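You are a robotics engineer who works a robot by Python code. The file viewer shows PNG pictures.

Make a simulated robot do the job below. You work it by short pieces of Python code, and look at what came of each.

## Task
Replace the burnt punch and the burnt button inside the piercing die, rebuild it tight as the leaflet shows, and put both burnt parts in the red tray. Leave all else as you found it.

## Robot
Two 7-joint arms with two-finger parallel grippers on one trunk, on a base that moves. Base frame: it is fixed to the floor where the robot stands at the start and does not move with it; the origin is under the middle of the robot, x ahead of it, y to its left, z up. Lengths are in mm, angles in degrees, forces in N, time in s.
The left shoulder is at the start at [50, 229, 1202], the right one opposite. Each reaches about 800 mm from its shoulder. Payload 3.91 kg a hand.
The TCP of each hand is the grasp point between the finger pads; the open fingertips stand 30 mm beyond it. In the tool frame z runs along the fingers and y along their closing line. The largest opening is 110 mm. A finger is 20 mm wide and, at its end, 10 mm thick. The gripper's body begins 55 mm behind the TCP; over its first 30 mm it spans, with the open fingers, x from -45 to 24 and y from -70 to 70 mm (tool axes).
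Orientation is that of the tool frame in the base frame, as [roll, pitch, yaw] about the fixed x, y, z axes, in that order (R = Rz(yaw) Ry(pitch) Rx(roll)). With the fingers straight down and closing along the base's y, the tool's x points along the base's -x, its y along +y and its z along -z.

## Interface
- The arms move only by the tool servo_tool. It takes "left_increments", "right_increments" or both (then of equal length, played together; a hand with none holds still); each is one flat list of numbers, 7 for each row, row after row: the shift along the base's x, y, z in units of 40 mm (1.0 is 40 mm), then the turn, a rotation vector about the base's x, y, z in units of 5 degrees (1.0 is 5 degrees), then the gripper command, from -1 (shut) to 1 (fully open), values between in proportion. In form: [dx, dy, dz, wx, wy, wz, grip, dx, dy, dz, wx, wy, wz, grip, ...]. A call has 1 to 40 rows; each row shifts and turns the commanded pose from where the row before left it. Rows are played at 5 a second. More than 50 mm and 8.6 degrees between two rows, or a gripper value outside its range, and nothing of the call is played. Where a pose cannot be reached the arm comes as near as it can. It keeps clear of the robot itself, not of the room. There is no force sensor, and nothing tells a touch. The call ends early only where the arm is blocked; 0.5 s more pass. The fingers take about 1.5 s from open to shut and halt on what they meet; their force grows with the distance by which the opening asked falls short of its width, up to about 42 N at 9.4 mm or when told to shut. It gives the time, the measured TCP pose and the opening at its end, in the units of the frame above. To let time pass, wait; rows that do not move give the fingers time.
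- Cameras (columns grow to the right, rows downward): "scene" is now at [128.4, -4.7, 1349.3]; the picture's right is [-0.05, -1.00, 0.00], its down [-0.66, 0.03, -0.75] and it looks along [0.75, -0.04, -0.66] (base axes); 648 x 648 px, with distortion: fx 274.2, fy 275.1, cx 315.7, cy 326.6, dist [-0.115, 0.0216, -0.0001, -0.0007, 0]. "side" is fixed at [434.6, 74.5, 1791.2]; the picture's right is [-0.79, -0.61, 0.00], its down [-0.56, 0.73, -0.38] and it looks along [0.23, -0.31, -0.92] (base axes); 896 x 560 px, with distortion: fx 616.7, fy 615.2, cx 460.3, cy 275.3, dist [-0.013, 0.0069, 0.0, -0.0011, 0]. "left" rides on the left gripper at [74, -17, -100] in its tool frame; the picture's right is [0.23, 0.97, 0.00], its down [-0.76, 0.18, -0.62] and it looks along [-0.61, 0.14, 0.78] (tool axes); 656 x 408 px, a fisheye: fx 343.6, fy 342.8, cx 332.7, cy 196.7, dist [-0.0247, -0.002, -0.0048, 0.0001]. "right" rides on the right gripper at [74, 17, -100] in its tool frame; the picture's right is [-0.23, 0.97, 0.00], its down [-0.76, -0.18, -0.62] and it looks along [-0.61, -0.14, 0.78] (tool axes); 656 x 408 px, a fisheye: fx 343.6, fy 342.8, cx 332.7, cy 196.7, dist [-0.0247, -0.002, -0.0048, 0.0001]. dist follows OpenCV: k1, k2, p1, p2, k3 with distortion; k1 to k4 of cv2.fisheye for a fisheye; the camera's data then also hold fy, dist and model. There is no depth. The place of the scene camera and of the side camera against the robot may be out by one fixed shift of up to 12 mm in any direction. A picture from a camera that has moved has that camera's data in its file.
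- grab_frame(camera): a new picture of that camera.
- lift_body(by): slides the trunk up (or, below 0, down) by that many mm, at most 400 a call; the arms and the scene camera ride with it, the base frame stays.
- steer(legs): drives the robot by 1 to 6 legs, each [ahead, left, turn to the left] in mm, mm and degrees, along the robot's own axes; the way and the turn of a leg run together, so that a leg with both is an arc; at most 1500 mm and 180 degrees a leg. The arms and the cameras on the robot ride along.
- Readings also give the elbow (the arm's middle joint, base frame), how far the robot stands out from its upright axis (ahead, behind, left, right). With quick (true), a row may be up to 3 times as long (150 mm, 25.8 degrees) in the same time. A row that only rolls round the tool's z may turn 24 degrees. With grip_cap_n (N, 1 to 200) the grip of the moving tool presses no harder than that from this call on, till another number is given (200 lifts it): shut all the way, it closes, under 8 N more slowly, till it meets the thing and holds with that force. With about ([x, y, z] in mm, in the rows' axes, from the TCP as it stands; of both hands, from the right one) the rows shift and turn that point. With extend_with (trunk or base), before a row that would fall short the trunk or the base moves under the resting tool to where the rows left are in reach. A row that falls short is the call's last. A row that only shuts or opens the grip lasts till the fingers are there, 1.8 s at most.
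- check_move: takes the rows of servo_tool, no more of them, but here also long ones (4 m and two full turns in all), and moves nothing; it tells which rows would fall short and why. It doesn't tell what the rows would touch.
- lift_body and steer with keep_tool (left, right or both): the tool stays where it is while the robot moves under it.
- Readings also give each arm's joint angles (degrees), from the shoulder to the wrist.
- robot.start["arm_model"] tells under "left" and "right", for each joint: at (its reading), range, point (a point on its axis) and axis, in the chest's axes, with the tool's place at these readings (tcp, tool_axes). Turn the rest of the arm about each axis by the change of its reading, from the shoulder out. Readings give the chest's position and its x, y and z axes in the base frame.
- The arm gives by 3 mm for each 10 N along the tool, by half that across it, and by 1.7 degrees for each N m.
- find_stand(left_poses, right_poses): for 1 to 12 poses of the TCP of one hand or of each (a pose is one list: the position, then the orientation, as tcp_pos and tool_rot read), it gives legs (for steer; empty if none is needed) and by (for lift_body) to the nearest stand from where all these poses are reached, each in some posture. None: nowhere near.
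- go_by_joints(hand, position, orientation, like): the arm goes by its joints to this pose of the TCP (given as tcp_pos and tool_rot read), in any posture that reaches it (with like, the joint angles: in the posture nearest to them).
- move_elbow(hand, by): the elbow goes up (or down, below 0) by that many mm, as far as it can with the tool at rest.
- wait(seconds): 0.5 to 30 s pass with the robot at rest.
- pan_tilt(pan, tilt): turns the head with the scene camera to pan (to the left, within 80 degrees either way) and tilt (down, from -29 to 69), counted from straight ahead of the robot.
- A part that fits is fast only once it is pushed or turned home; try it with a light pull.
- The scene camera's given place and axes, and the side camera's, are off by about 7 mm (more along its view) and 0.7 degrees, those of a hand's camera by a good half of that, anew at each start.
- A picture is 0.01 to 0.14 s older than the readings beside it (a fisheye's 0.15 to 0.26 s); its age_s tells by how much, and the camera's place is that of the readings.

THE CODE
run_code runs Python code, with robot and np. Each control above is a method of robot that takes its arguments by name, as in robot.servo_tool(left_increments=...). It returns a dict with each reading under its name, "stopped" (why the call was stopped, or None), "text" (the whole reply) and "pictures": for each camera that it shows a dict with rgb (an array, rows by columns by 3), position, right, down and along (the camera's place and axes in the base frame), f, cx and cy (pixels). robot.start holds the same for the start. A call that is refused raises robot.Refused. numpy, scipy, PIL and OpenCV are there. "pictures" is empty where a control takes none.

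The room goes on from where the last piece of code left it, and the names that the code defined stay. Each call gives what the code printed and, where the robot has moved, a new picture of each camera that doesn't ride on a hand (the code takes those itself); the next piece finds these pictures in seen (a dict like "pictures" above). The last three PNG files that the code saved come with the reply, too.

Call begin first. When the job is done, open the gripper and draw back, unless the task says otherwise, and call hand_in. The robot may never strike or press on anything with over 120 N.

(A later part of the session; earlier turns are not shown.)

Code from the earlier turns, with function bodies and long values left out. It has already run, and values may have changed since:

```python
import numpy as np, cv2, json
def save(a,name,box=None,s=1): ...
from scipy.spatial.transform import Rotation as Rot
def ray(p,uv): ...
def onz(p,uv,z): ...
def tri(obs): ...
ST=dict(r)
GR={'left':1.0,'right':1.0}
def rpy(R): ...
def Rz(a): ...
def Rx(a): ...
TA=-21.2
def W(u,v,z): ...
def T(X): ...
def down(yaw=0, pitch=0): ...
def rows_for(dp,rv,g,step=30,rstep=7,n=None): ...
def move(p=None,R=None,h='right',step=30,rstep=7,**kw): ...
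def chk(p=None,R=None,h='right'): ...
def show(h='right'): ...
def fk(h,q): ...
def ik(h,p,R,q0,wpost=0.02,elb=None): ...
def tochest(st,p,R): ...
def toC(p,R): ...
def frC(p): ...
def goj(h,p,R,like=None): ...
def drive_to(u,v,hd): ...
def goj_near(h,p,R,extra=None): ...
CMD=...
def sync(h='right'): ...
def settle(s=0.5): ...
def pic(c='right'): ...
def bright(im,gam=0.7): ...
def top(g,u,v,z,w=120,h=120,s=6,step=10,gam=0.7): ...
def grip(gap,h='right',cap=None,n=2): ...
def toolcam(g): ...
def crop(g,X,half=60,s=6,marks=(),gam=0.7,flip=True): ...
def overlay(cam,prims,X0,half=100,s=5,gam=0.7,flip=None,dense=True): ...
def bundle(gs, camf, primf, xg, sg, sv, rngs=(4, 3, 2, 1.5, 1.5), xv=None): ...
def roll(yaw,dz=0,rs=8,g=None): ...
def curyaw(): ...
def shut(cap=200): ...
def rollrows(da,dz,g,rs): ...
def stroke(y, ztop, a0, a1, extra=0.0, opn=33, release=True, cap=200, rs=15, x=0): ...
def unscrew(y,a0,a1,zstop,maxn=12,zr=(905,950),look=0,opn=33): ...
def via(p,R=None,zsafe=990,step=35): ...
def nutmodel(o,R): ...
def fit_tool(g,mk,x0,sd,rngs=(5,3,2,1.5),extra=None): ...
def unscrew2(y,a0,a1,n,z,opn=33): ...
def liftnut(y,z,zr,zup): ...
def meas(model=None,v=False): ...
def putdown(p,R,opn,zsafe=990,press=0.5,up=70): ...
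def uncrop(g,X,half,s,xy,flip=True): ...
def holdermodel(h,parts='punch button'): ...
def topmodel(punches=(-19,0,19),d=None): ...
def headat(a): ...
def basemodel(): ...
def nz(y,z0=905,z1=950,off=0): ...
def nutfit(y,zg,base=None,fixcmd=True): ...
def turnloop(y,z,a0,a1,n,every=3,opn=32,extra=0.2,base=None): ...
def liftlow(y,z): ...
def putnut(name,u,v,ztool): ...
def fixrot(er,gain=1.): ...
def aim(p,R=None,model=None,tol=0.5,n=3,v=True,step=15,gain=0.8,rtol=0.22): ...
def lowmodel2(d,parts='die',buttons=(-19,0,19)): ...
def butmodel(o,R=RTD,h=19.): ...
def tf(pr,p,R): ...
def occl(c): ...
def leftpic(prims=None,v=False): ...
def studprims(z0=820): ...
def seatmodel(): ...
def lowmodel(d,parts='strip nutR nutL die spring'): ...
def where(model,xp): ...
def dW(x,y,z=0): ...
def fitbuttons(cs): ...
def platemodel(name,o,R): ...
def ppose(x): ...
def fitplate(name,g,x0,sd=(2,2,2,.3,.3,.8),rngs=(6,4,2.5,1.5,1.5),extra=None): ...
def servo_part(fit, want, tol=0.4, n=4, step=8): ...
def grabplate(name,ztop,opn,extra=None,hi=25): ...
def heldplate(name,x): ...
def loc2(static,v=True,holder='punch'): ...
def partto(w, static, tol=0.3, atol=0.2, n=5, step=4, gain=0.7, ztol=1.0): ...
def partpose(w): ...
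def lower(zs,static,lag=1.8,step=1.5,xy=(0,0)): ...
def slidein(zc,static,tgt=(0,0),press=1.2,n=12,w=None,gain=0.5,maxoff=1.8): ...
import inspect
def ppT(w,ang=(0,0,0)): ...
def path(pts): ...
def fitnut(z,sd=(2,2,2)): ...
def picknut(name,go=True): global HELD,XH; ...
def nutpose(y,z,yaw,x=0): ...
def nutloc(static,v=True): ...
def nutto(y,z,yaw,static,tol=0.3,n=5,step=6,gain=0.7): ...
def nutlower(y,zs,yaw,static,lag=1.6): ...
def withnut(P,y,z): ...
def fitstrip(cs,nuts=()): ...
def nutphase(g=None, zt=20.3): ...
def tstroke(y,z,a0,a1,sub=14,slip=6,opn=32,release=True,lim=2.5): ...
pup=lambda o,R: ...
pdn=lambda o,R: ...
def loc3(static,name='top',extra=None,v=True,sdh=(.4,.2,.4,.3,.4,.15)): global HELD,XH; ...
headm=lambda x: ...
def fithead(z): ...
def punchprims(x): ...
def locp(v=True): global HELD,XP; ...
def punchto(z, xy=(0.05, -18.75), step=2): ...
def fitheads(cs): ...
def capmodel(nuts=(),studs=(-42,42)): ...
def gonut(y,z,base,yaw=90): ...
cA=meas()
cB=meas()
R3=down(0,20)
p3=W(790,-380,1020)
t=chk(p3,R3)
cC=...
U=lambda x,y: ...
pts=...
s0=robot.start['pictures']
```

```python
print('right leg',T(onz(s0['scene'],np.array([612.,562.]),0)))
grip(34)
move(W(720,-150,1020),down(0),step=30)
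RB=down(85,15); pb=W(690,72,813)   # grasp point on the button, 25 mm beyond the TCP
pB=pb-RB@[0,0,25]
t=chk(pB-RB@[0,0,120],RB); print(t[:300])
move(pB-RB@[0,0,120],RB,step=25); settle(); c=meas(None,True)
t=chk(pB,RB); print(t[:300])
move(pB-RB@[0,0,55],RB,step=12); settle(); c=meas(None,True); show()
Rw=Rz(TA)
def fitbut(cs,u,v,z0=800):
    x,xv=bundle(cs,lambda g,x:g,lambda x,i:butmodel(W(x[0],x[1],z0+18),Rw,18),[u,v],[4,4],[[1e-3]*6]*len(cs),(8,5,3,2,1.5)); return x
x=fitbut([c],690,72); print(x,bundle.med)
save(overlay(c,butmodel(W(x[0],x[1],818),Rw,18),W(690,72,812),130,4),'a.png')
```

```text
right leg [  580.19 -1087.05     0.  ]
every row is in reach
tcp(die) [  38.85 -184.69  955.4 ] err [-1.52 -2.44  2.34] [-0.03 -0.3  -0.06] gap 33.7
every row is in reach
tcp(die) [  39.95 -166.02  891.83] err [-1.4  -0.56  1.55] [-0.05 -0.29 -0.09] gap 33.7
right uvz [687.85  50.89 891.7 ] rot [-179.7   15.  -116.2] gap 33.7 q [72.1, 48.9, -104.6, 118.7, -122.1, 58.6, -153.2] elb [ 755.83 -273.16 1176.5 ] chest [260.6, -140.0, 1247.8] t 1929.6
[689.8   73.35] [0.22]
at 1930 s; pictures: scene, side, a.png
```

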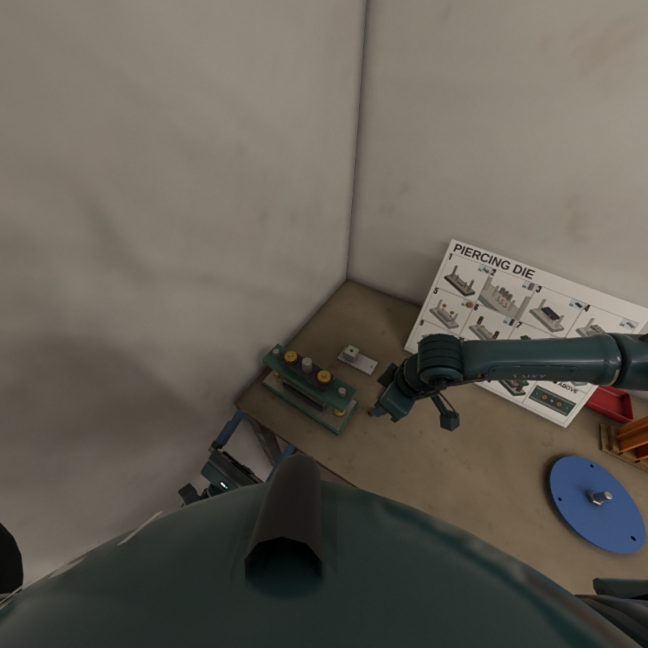

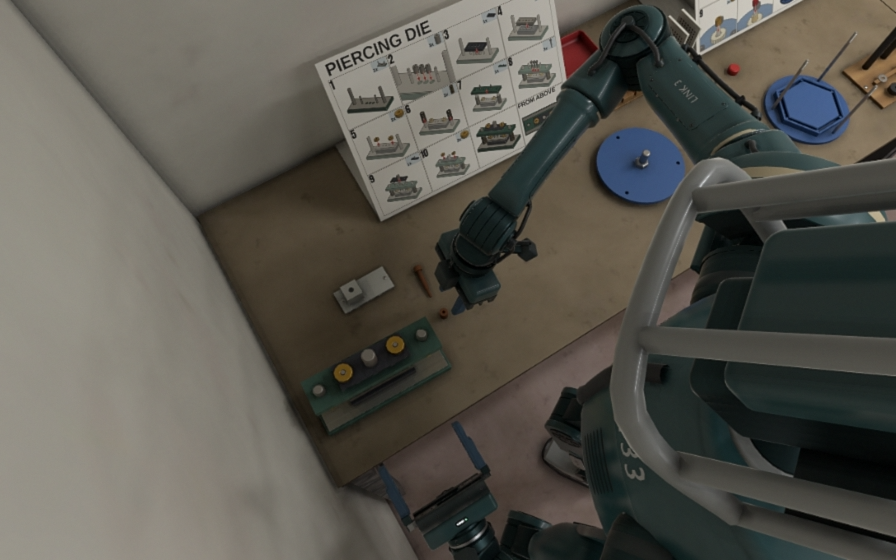

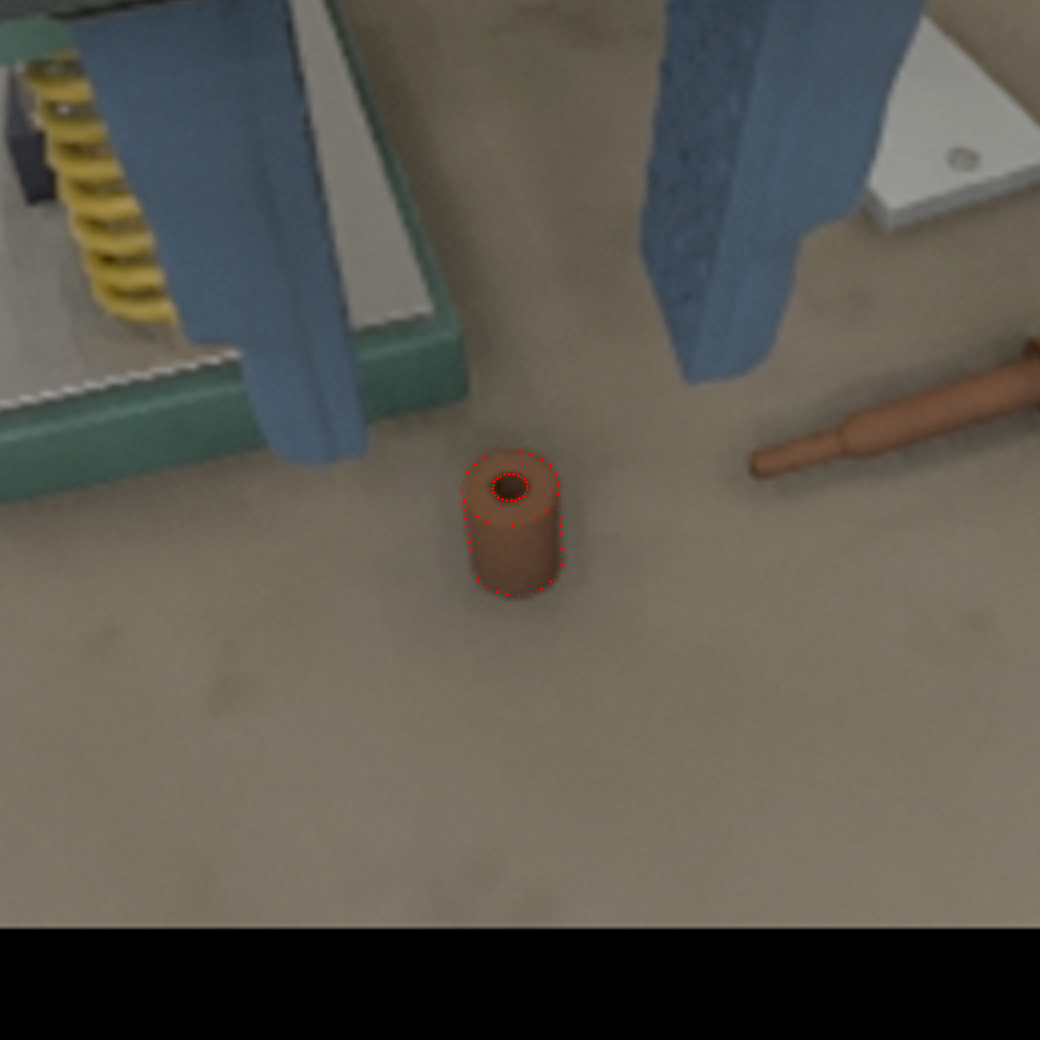

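```python
CMD['right'][0]=CMD['right'][0]+meas.e; fixrot(meas.er,0.7)
pb=W(689.8,73.0,812.5); pB=pb-RB@[0,0,25]
move(pB-RB@[0,0,15],RB,step=8); settle(); c=meas(None,True); x=fitbut([c],690,73); print(x)
CMD['right'][0]=CMD['right'][0]+0.7*meas.e
pb=W(x[0],x[1],812.5); pB=pb-RB@[0,0,25]
move(pB,RB,step=4); settle(); c=meas(None,True); g0=c
print('gap',shut(25)); settle(); cg=meas(None,True); zg=cg['tp'][2]; print('tcp z at grasp',zg)
move(pB+[0,0,10],None,step=4); move(pB-RB@[0,0,70],None,step=15); settle(); g1=pic()
RS=down(40,15); pS=W(740,-235,812.5)-RS@[0,0,25]; pS[2]=zg
move(pS+[0,0,70],RS,step=25)
save(np.hstack([crop(toolcam(q),np.array([0,0,25.]),70,5) for q in (g0,g1,pic())]),'a.png'); show()
```

```text
tcp(die) [  41.56 -153.8   850.66] err [-0.17  0.29 -0.48] [-0.05 -0.3  -0.07] gap 33.7
[690.13  73.36]
tcp(die) [  42.4  -149.94  836.31] err [ 0.1  -0.1  -0.33] [-0.08 -0.29 -0.08] gap 33.7
gap 13.1
tcp(die) [  42.52 -149.99  836.27] err [ 0.22 -0.15 -0.38] [-0.08 -0.29 -0.15] gap 13.1
tcp z at grasp 836.2696773214758
right uvz [ 735.47 -240.84  906.  ] rot [-179.8   14.9 -161.2] gap 13.1 q [66.0, 104.5, -107.6, 130.3, -124.3, 42.9, -147.8] elb [ 580.15 -485.56 1264.8 ] chest [261.2, -140.0, 1247.0] t 1940.9
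at 1941 s; pictures: scene, side
```

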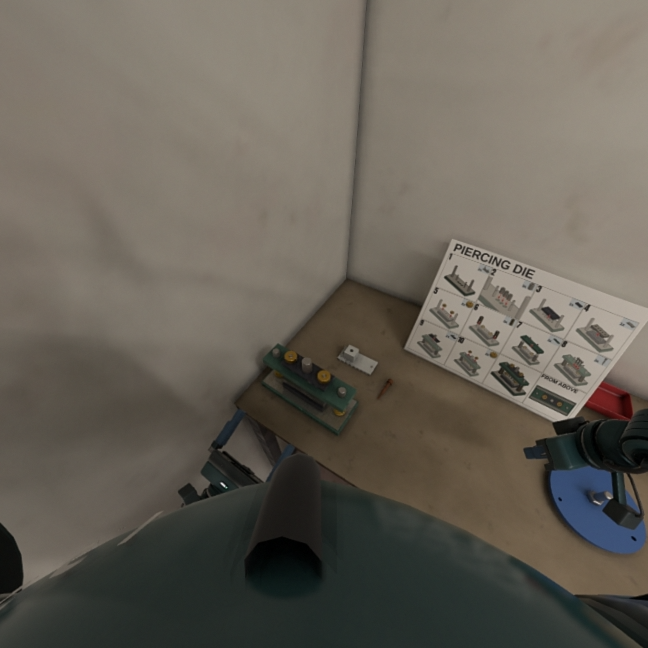

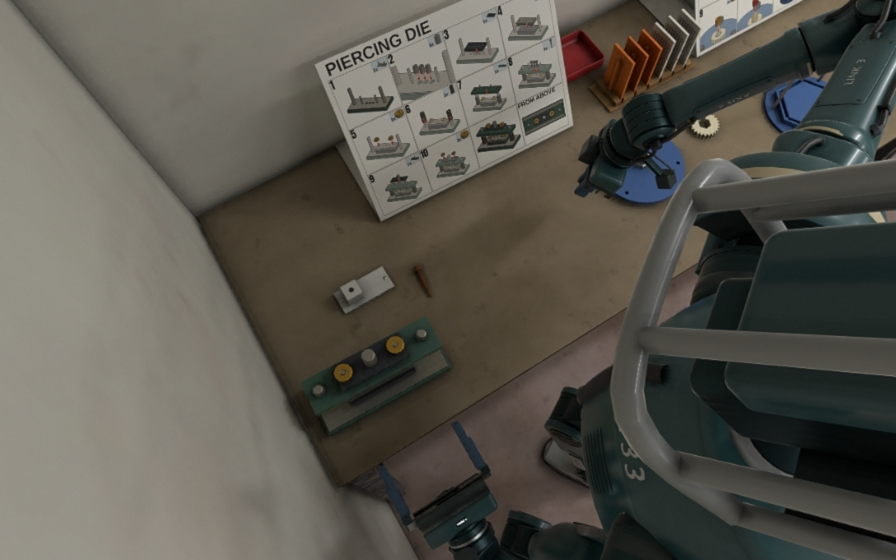

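```python
g2=pic()
putdown(pS,RS,30,zsafe=900,press=0.5,up=90); settle(); c=meas(); xb=fitbut([putdown.c],740,-235); print('button at',xb,bundle.med)
save(np.hstack([crop(toolcam(q),np.array([0,0,25.]),60,4) for q in (g1,g2,putdown.c)]),'a.png')
grip(34); move(W(760,60,940),down(0),step=25); move(W(760,68,890),down(0),step=12); settle(); cP=meas(None,True)
save(top(cP,758,70,805,100,100,9,10),'b.png')
```

```text
bias [ 1.61 -1.13  0.65]
tcp(die) [  94.68 -455.01  835.24] err [-1.14 -0.36 -0.53] [0.2  0.04 0.14] gap 30.1
button at [ 739.57 -234.62] [0.45]
tcp(die) [ 111.14 -146.73  888.51] err [-1.53  0.22 -1.49] [-0.02 -0.09 -0.1 ] gap 33.7
at 1957 s; pictures: scene, side, a.png, b.png
```

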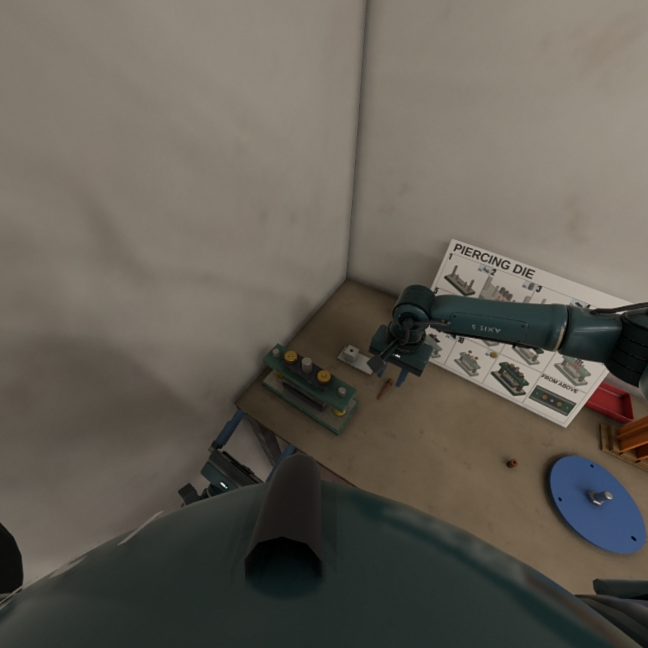

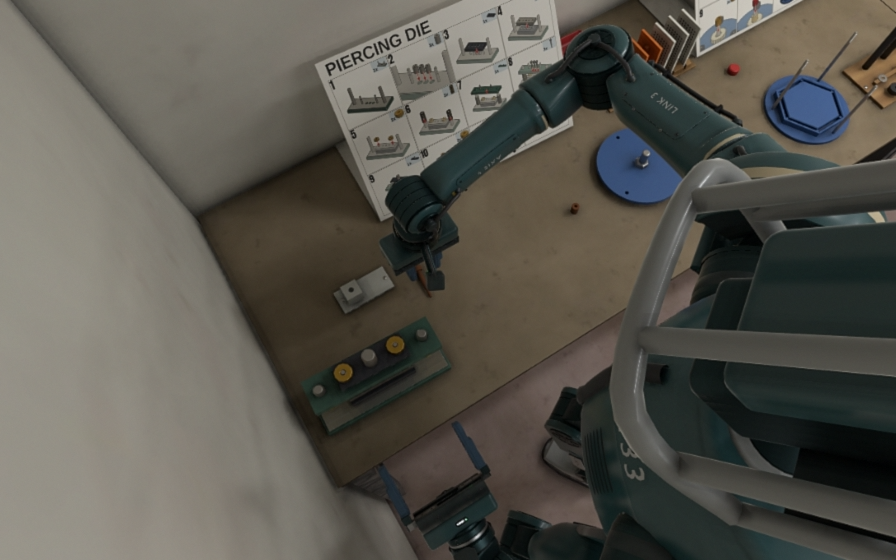

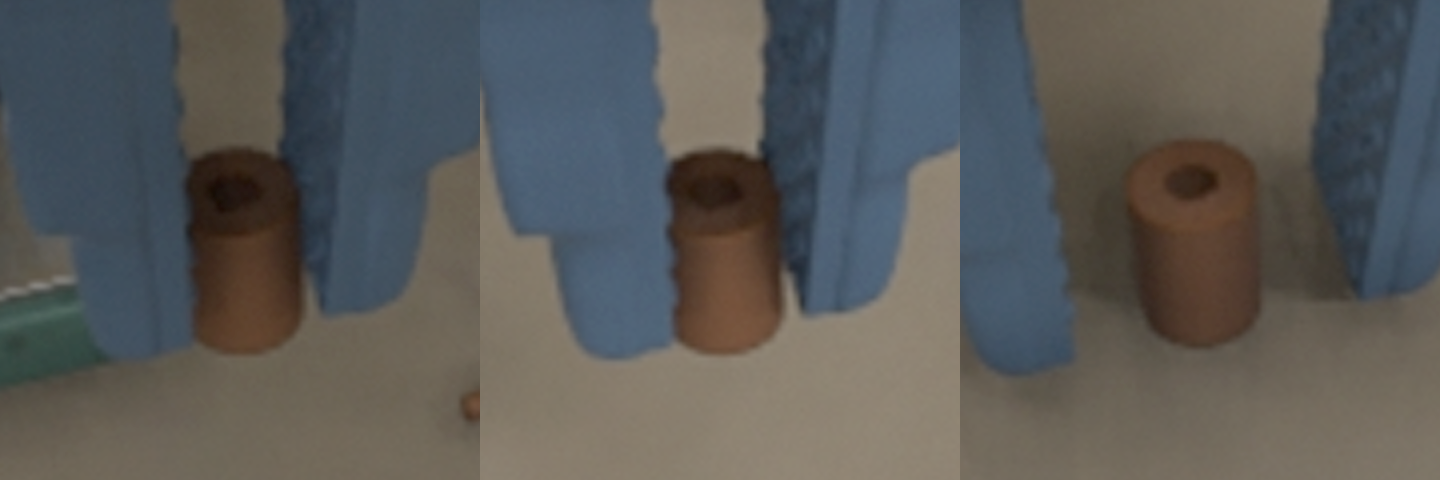

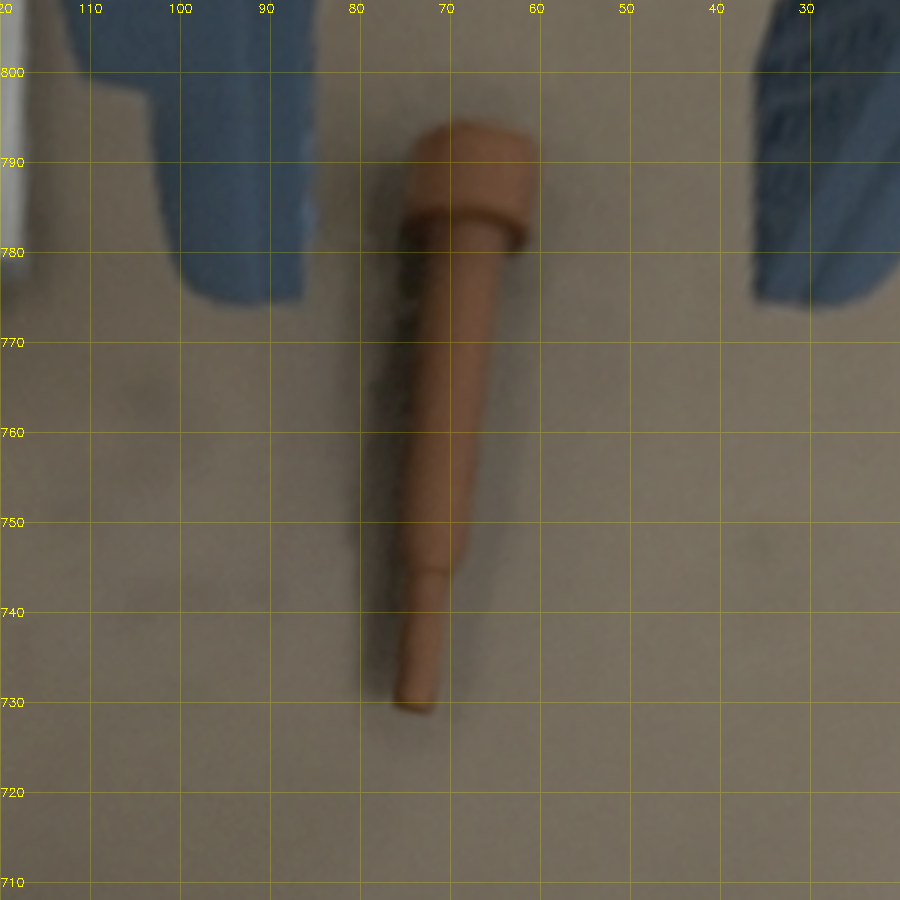

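```python
RP=down(-6); pP=W(766,69.9,831.4); grip(26)
es=[]
for dz in (30,16,9):
    move(pP+[0,0,dz],RP,step=8); settle(); c=meas(None,True); es.append(meas.e)
CMD['right'][0]=CMD['right'][0]+np.mean(es,0)
move(pP+[0,0,4],RP,step=3); settle(); c=meas(None,True); CMD['right'][0]=CMD['right'][0]+0.5*meas.e
move(pP,RP,step=2); settle(); g0=meas(None,True)
print('gap',shut(35)); settle(); g1=meas(None,True); zP=g1['tp'][2]
move(pP+[0,0,10],None,step=4); move(pP+[0,0,90],None,step=20); settle(); g2=pic(); print(ST['right_finger_gap'])
save(np.hstack([crop(toolcam(q),np.array([5,0,25.]),75,4) for q in (g0,g1,g2)]),'a.png')
```

```text
tcp(die) [ 117.43 -144.04  860.47] err [-1.17  0.84 -0.93] [-0.06 -0.06 -0.09] gap 26.1
tcp(die) [ 117.72 -144.13  847.45] err [-0.89  0.75  0.05] [-0.05 -0.08 -0.1 ] gap 26.1
tcp(die) [ 118.39 -145.32  839.3 ] err [-0.24 -0.46 -1.1 ] [-0.13  0.01  0.  ] gap 26.1
tcp(die) [ 119.01 -145.28  835.26] err [ 0.37 -0.44 -0.14] [-0.12 -0.02 -0.01] gap 26.1
tcp(die) [ 117.85 -144.76  832.07] err [-0.77  0.11  0.67] [-0.13 -0.06 -0.1 ] gap 26.1
gap 6.4
tcp(die) [ 117.83 -144.71  832.11] err [-0.79  0.16  0.71] [-0.12  0.01 -0.03] gap 6.4
6.4
at 1969 s; pictures: scene, side, a.png
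```

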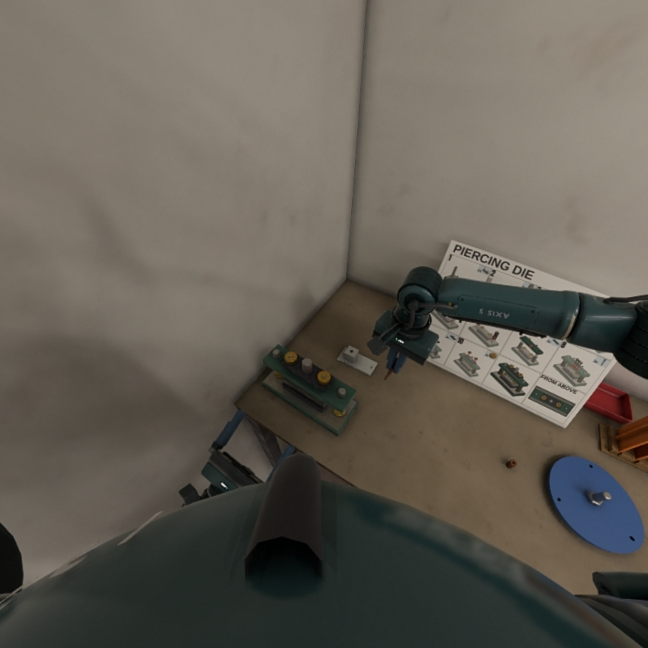

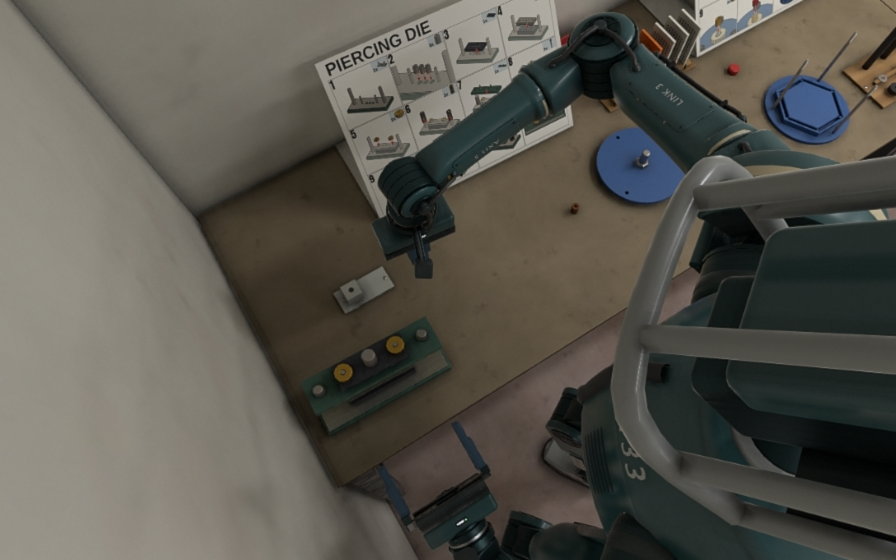

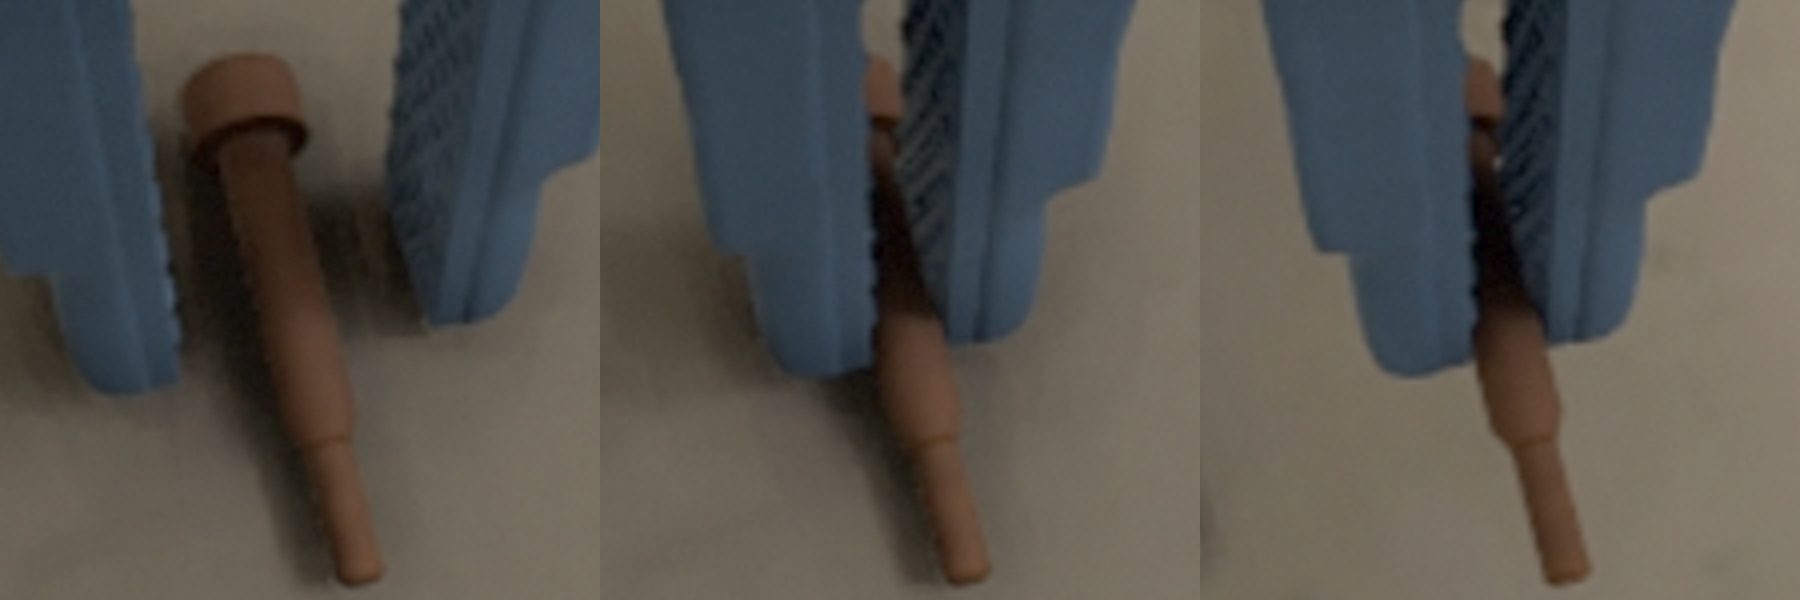

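```python
move(W(720,0,1050),down(0),step=25)
x,y,a=ST['robot x, y, heading']; print(T([x,y,0]),a-TA)
drive_to(294,-276,a-TA); settle(); sync('right'); sync('left'); show(); show('left'); print(ST['stopped'])
for p,R in ((W(1025,-440,1120),down(-5)),):
    print(chk(p,R)[:400])
r=robot.find_stand(right_poses=[list(W(1025,-430,z))+list(rpy(down(-8))) for z in (835,950)]+[list(W(740,-235,838))+list(rpy(down(0)))]); print(r['text'])
g=pic(); save(g['rgb'][::-1,::-1],'a.png',s=2)
```

```text
[294.45 -39.6    0.  ] 33.4
at [ 294.58 -271.12    0.  ] 33.3
right uvz [ 718.65 -236.2  1049.5 ] rot [179.8   0.  158.8] gap 6.4 q [85.7, 55.8, -87.3, 123.0, -92.5, 90.5, -79.5] elb [ 754.31 -536.64 1235.7 ] chest [174.8, -360.0, 1251.1] t 1974.2
left uvz [484.38 -17.42 880.3 ] rot [  0.3 -70.1 158.3] gap 110.0 q [-32.5, 2.4, -6.4, 93.6, -31.8, 54.9, -151.9] elb [  77.75 -125.8   977.2 ] chest [174.8, -360.0, 1251.1] t 1974.2
None
every row is in reach
legs: [[0.0, -75.0, 0.0], [0.0, 0.0, 15.0]]
by: -200.0
at 1974 s; pictures: scene, side, a.png
```

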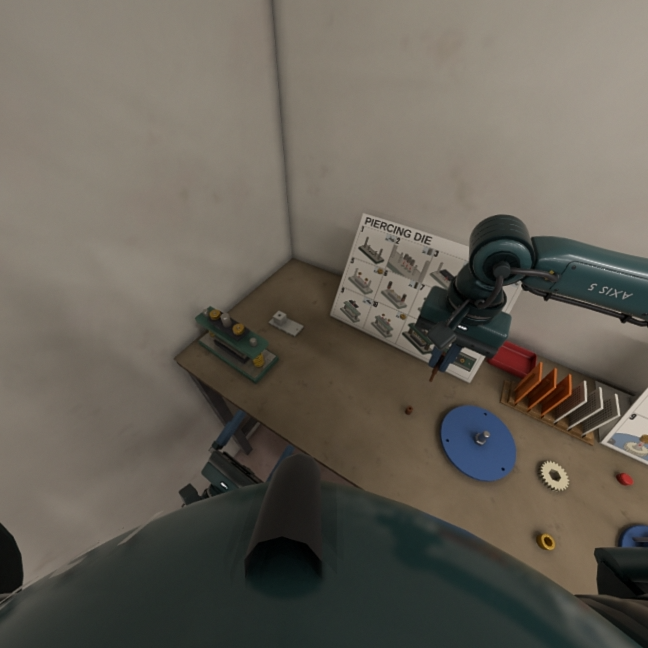

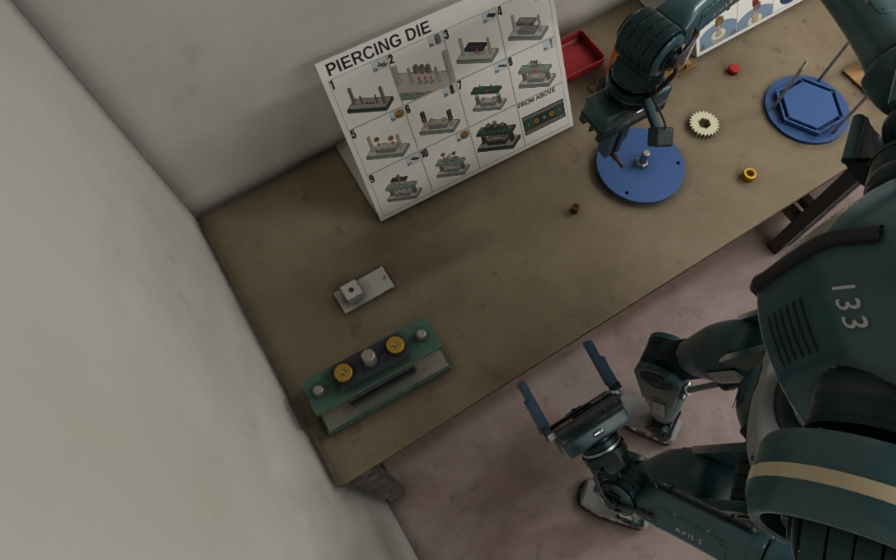

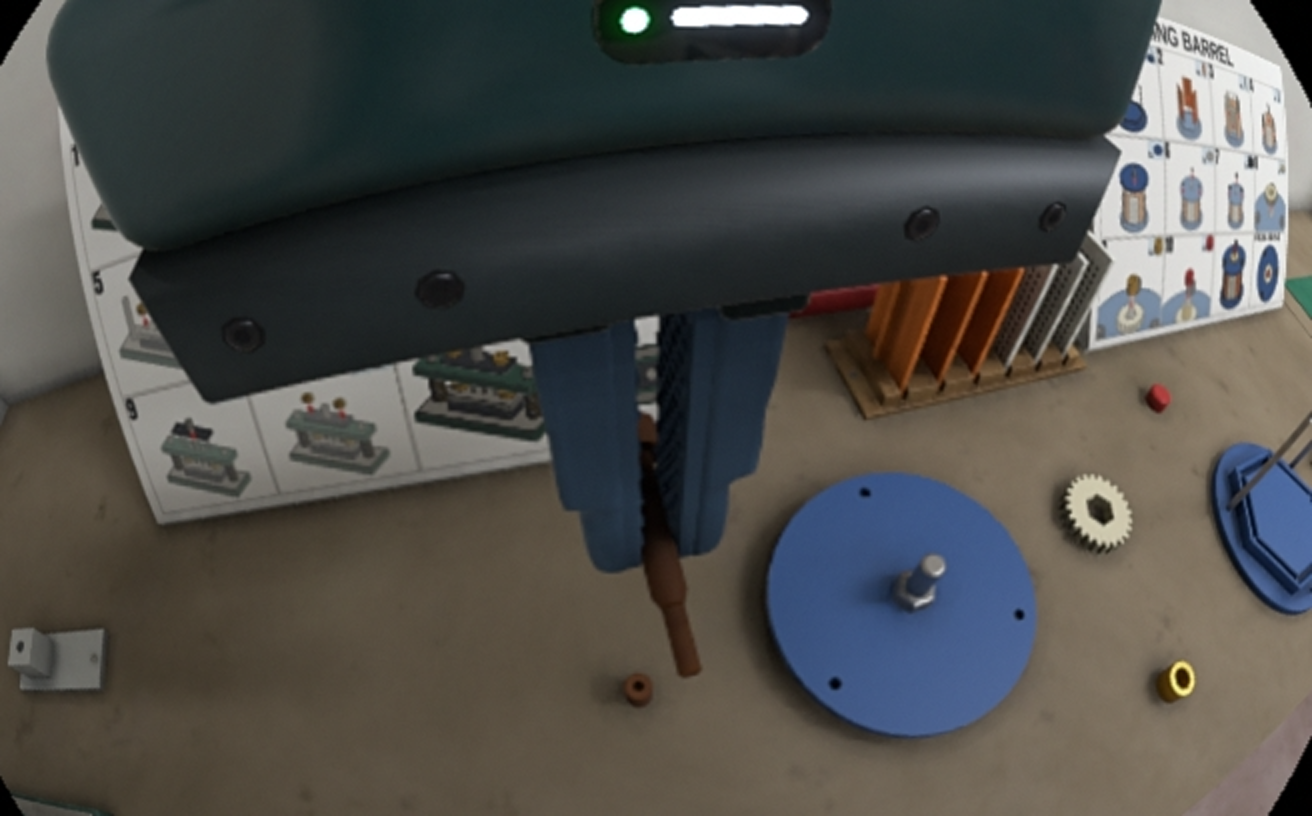

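```python
def chkpath(way,h='right'):
    p0,R0=CMD[h][0].copy(),CMD[h][1].copy(); rows=[]
    for p,R in way:
        rows+=rows_for(p-p0,Rot.from_matrix(R@R0.T).as_rotvec(degrees=True),GR[h],40,8); p0,R0=p,R
    print(len(rows),'rows'); return robot.check_move(**{h+'_increments':[float(x) for row in rows for x in row]})['text']
def lean(yaw,roll_,pitch=0): return Rz(TA)@Rx(roll_)@Rz(-TA)@down(yaw,pitch)   # roll_>0: the hand leans to the right
print(T(lean(0,8)@[0,0,-100]))
for R in (down(-8),lean(-8,8),lean(-8,8,6)):
    print(chkpath([(W(800,-445,1050),down(-8)),(W(1025,-445,1010),down(-8)),(W(1025,-445,900),R),(W(1025,-422,835),R)])[:600])
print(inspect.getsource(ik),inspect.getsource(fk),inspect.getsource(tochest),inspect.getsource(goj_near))
```

```text
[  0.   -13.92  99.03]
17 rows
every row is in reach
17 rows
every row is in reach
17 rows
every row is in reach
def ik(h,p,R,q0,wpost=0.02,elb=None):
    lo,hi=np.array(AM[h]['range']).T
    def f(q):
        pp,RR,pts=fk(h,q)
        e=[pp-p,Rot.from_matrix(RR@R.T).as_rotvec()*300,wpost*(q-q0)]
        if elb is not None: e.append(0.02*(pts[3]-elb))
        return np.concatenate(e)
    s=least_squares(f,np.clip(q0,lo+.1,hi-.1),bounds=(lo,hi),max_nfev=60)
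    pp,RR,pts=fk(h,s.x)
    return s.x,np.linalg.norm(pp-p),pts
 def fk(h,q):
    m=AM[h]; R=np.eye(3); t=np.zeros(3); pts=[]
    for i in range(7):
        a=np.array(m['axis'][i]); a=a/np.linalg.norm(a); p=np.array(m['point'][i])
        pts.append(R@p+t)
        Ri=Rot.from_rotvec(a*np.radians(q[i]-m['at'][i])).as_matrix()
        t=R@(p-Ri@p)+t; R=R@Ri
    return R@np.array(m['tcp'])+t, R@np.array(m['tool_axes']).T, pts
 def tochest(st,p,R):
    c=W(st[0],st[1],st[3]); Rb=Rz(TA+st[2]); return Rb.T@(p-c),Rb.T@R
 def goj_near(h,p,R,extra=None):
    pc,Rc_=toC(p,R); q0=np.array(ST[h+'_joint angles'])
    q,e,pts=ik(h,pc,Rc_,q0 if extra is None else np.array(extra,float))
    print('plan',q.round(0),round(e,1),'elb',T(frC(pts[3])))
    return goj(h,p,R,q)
at 1974 s; pictures: scene, side
```

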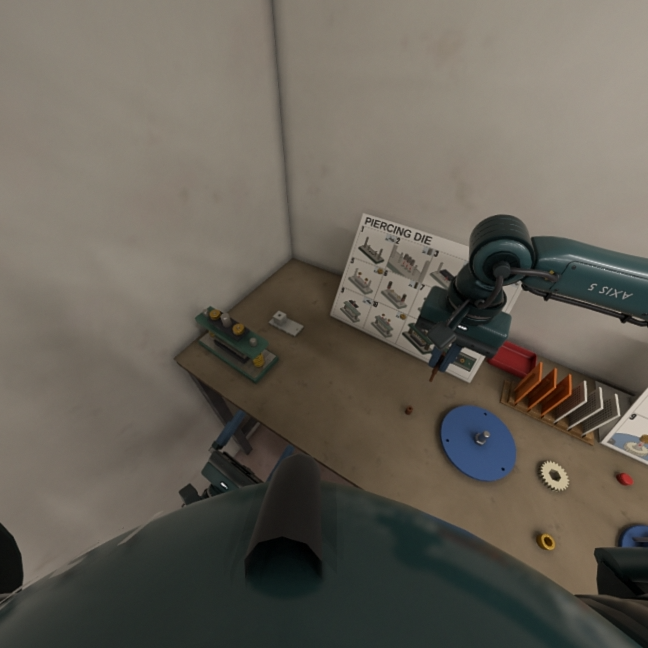

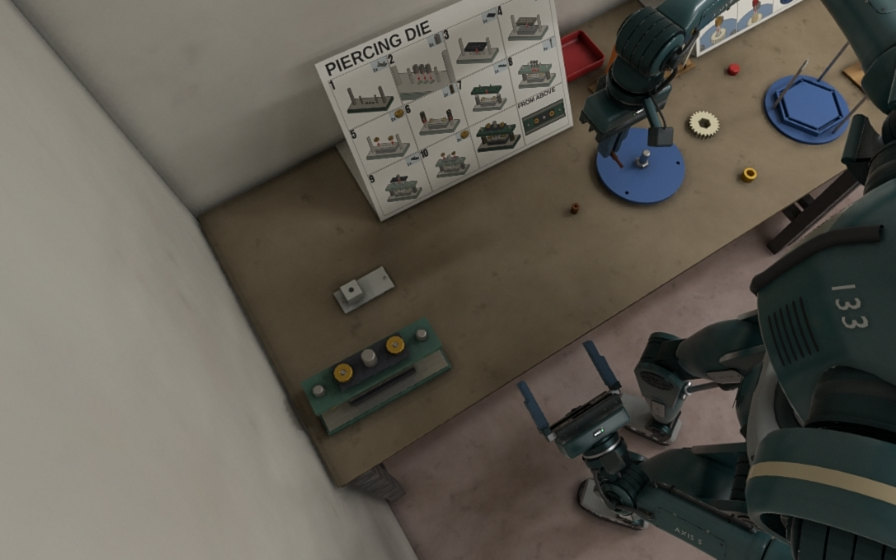

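```python
RT=lean(-3,5,5)
q,e,pts=ik('right',*toC(W(1029,-423,838),RT),np.array(ST['right_joint angles'])); print(q.round(0),e,[T(frC(p)).round(0) for p in pts])
move(W(800,-445,1050),down(-3),step=25); move(W(900,-445,1030),lean(-3,0,10),step=20); settle(); cD=meas(None,True); show()
move(W(990,-445,1000),lean(-3,0,5),step=15); settle(); cE=meas(None,True); show()
save(np.hstack([top(cD,1020,-430,823,200,200,4,20),top(cE,1020,-430,823,200,200,4,20)]),'a.png'); save(cE['rgb'][::-1,::-1],'b.png',s=2)
```

```text
[ -28.  -17.  -73.    4. -117.   -5. -139.] 1833.8913895639382 [array([ -549.,  -249., -1237.]), array([ -587.,  -301., -1238.]), array([ -532.,  -311., -1164.]), array([-398., -314., -992.]), array([-343., -337., -914.]), array([-218., -344., -753.]), array([-187., -343., -707.])]
STOPPED: stopped in row 13 (right hand): the arm was blocked; the commanded pose is now the measured one
resync; err was [-448.11   96.6  -569.59] [-0.49 -1.42  0.83]
Traceback (most recent call last):
  File "code151", line 3, in <module>
    move(W(800,-445,1050),down(-3),step=25); move(W(900,-445,1030),lean(-3,0,10),step=20); settle(); cD=meas(None,True); show()
    ~~~~^^^^^^^^^^^^^^^^^^^^^^^^^^^^^^^^^^^
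  File "code4", line 37, in move
    return play(h,rows_for(dp,rv,GR[h],step,rstep),**kw)
  File "code22", line 19, in play
    print('resync; err was',T(e),er); sync(h); raise RuntimeError('stopped: '+str(r['stopped']))
                                               ^^^^^^^^^^^^^^^^^^^^^^^^^^^^^^^^^^^^^^^^^^^^^^^^^
RuntimeError: stopped: stopped in row 13 (right hand): the arm was blocked; the commanded pose is now the measured one
at 1977 s; pictures: scene, side
```

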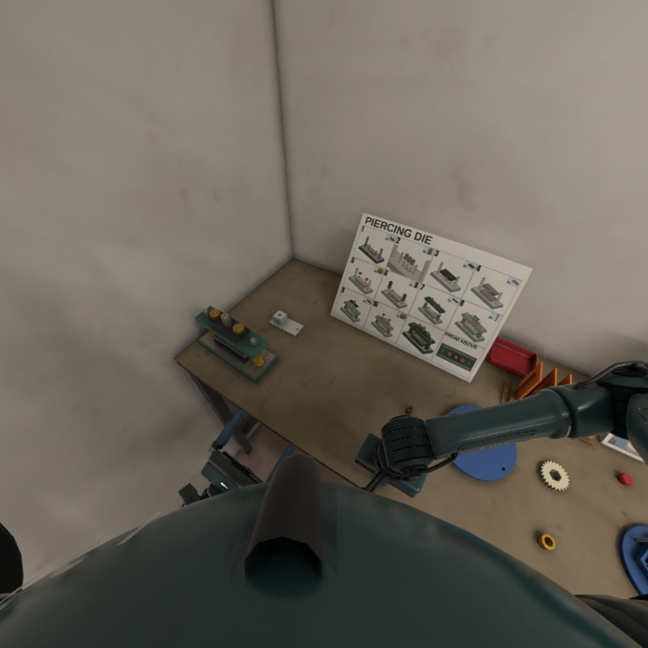

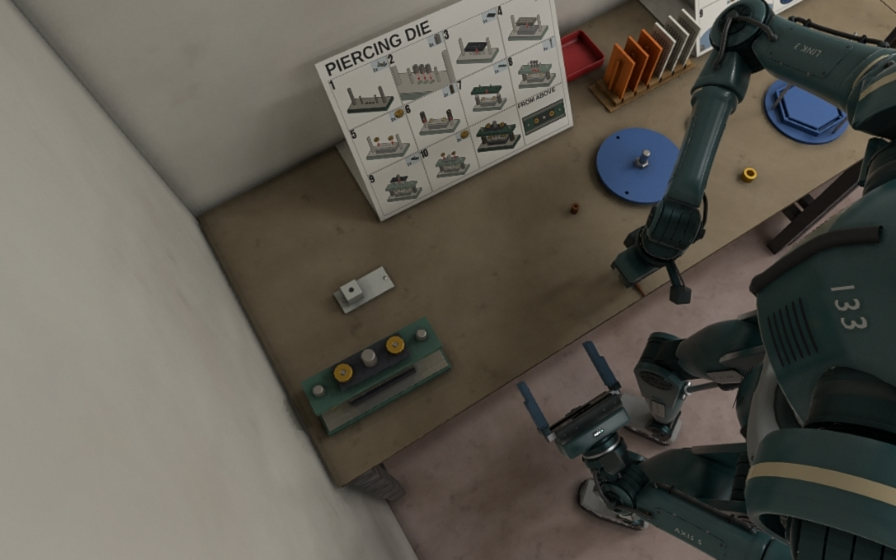

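```python
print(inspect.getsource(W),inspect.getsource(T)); print(RT)
print(ST.get('text'))
print({k:v for k,v in ST.items() if k.startswith('right') or k in('t','chest position','robot x, y, heading')})
g=robot.grab_frame(camera='right')['pictures']['right']; save(g['rgb'][::-1,::-1],'a.png',s=2)
gl=robot.grab_frame(camera='left')['pictures']['left']; save(gl['rgb'],'b.png',s=2)
gs=robot.grab_frame(camera='side')['pictures']['side']; save(gs,'c.png',box=(560,200,740,340),s=6)
```

```text
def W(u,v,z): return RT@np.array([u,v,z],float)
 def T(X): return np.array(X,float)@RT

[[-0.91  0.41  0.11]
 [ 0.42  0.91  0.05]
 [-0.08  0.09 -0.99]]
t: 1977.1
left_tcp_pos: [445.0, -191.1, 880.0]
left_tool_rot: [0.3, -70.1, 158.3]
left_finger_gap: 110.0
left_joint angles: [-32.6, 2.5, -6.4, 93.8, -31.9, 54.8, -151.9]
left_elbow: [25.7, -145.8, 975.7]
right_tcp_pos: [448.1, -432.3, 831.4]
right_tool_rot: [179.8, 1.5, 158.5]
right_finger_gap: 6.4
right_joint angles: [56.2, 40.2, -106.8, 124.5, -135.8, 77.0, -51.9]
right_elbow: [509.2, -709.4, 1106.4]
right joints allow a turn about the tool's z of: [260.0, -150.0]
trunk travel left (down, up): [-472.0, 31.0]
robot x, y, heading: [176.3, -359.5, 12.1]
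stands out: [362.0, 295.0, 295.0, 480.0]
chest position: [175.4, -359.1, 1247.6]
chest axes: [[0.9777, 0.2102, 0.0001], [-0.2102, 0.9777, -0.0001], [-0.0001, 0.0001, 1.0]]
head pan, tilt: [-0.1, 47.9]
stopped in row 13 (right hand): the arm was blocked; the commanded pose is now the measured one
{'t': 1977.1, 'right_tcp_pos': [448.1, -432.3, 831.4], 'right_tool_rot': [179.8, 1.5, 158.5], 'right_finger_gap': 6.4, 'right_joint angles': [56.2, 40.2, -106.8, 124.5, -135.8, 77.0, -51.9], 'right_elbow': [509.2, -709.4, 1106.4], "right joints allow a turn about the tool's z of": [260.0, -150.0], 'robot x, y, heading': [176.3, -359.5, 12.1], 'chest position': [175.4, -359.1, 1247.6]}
at 1977 s; pictures: a.png, b.png, c.png
```

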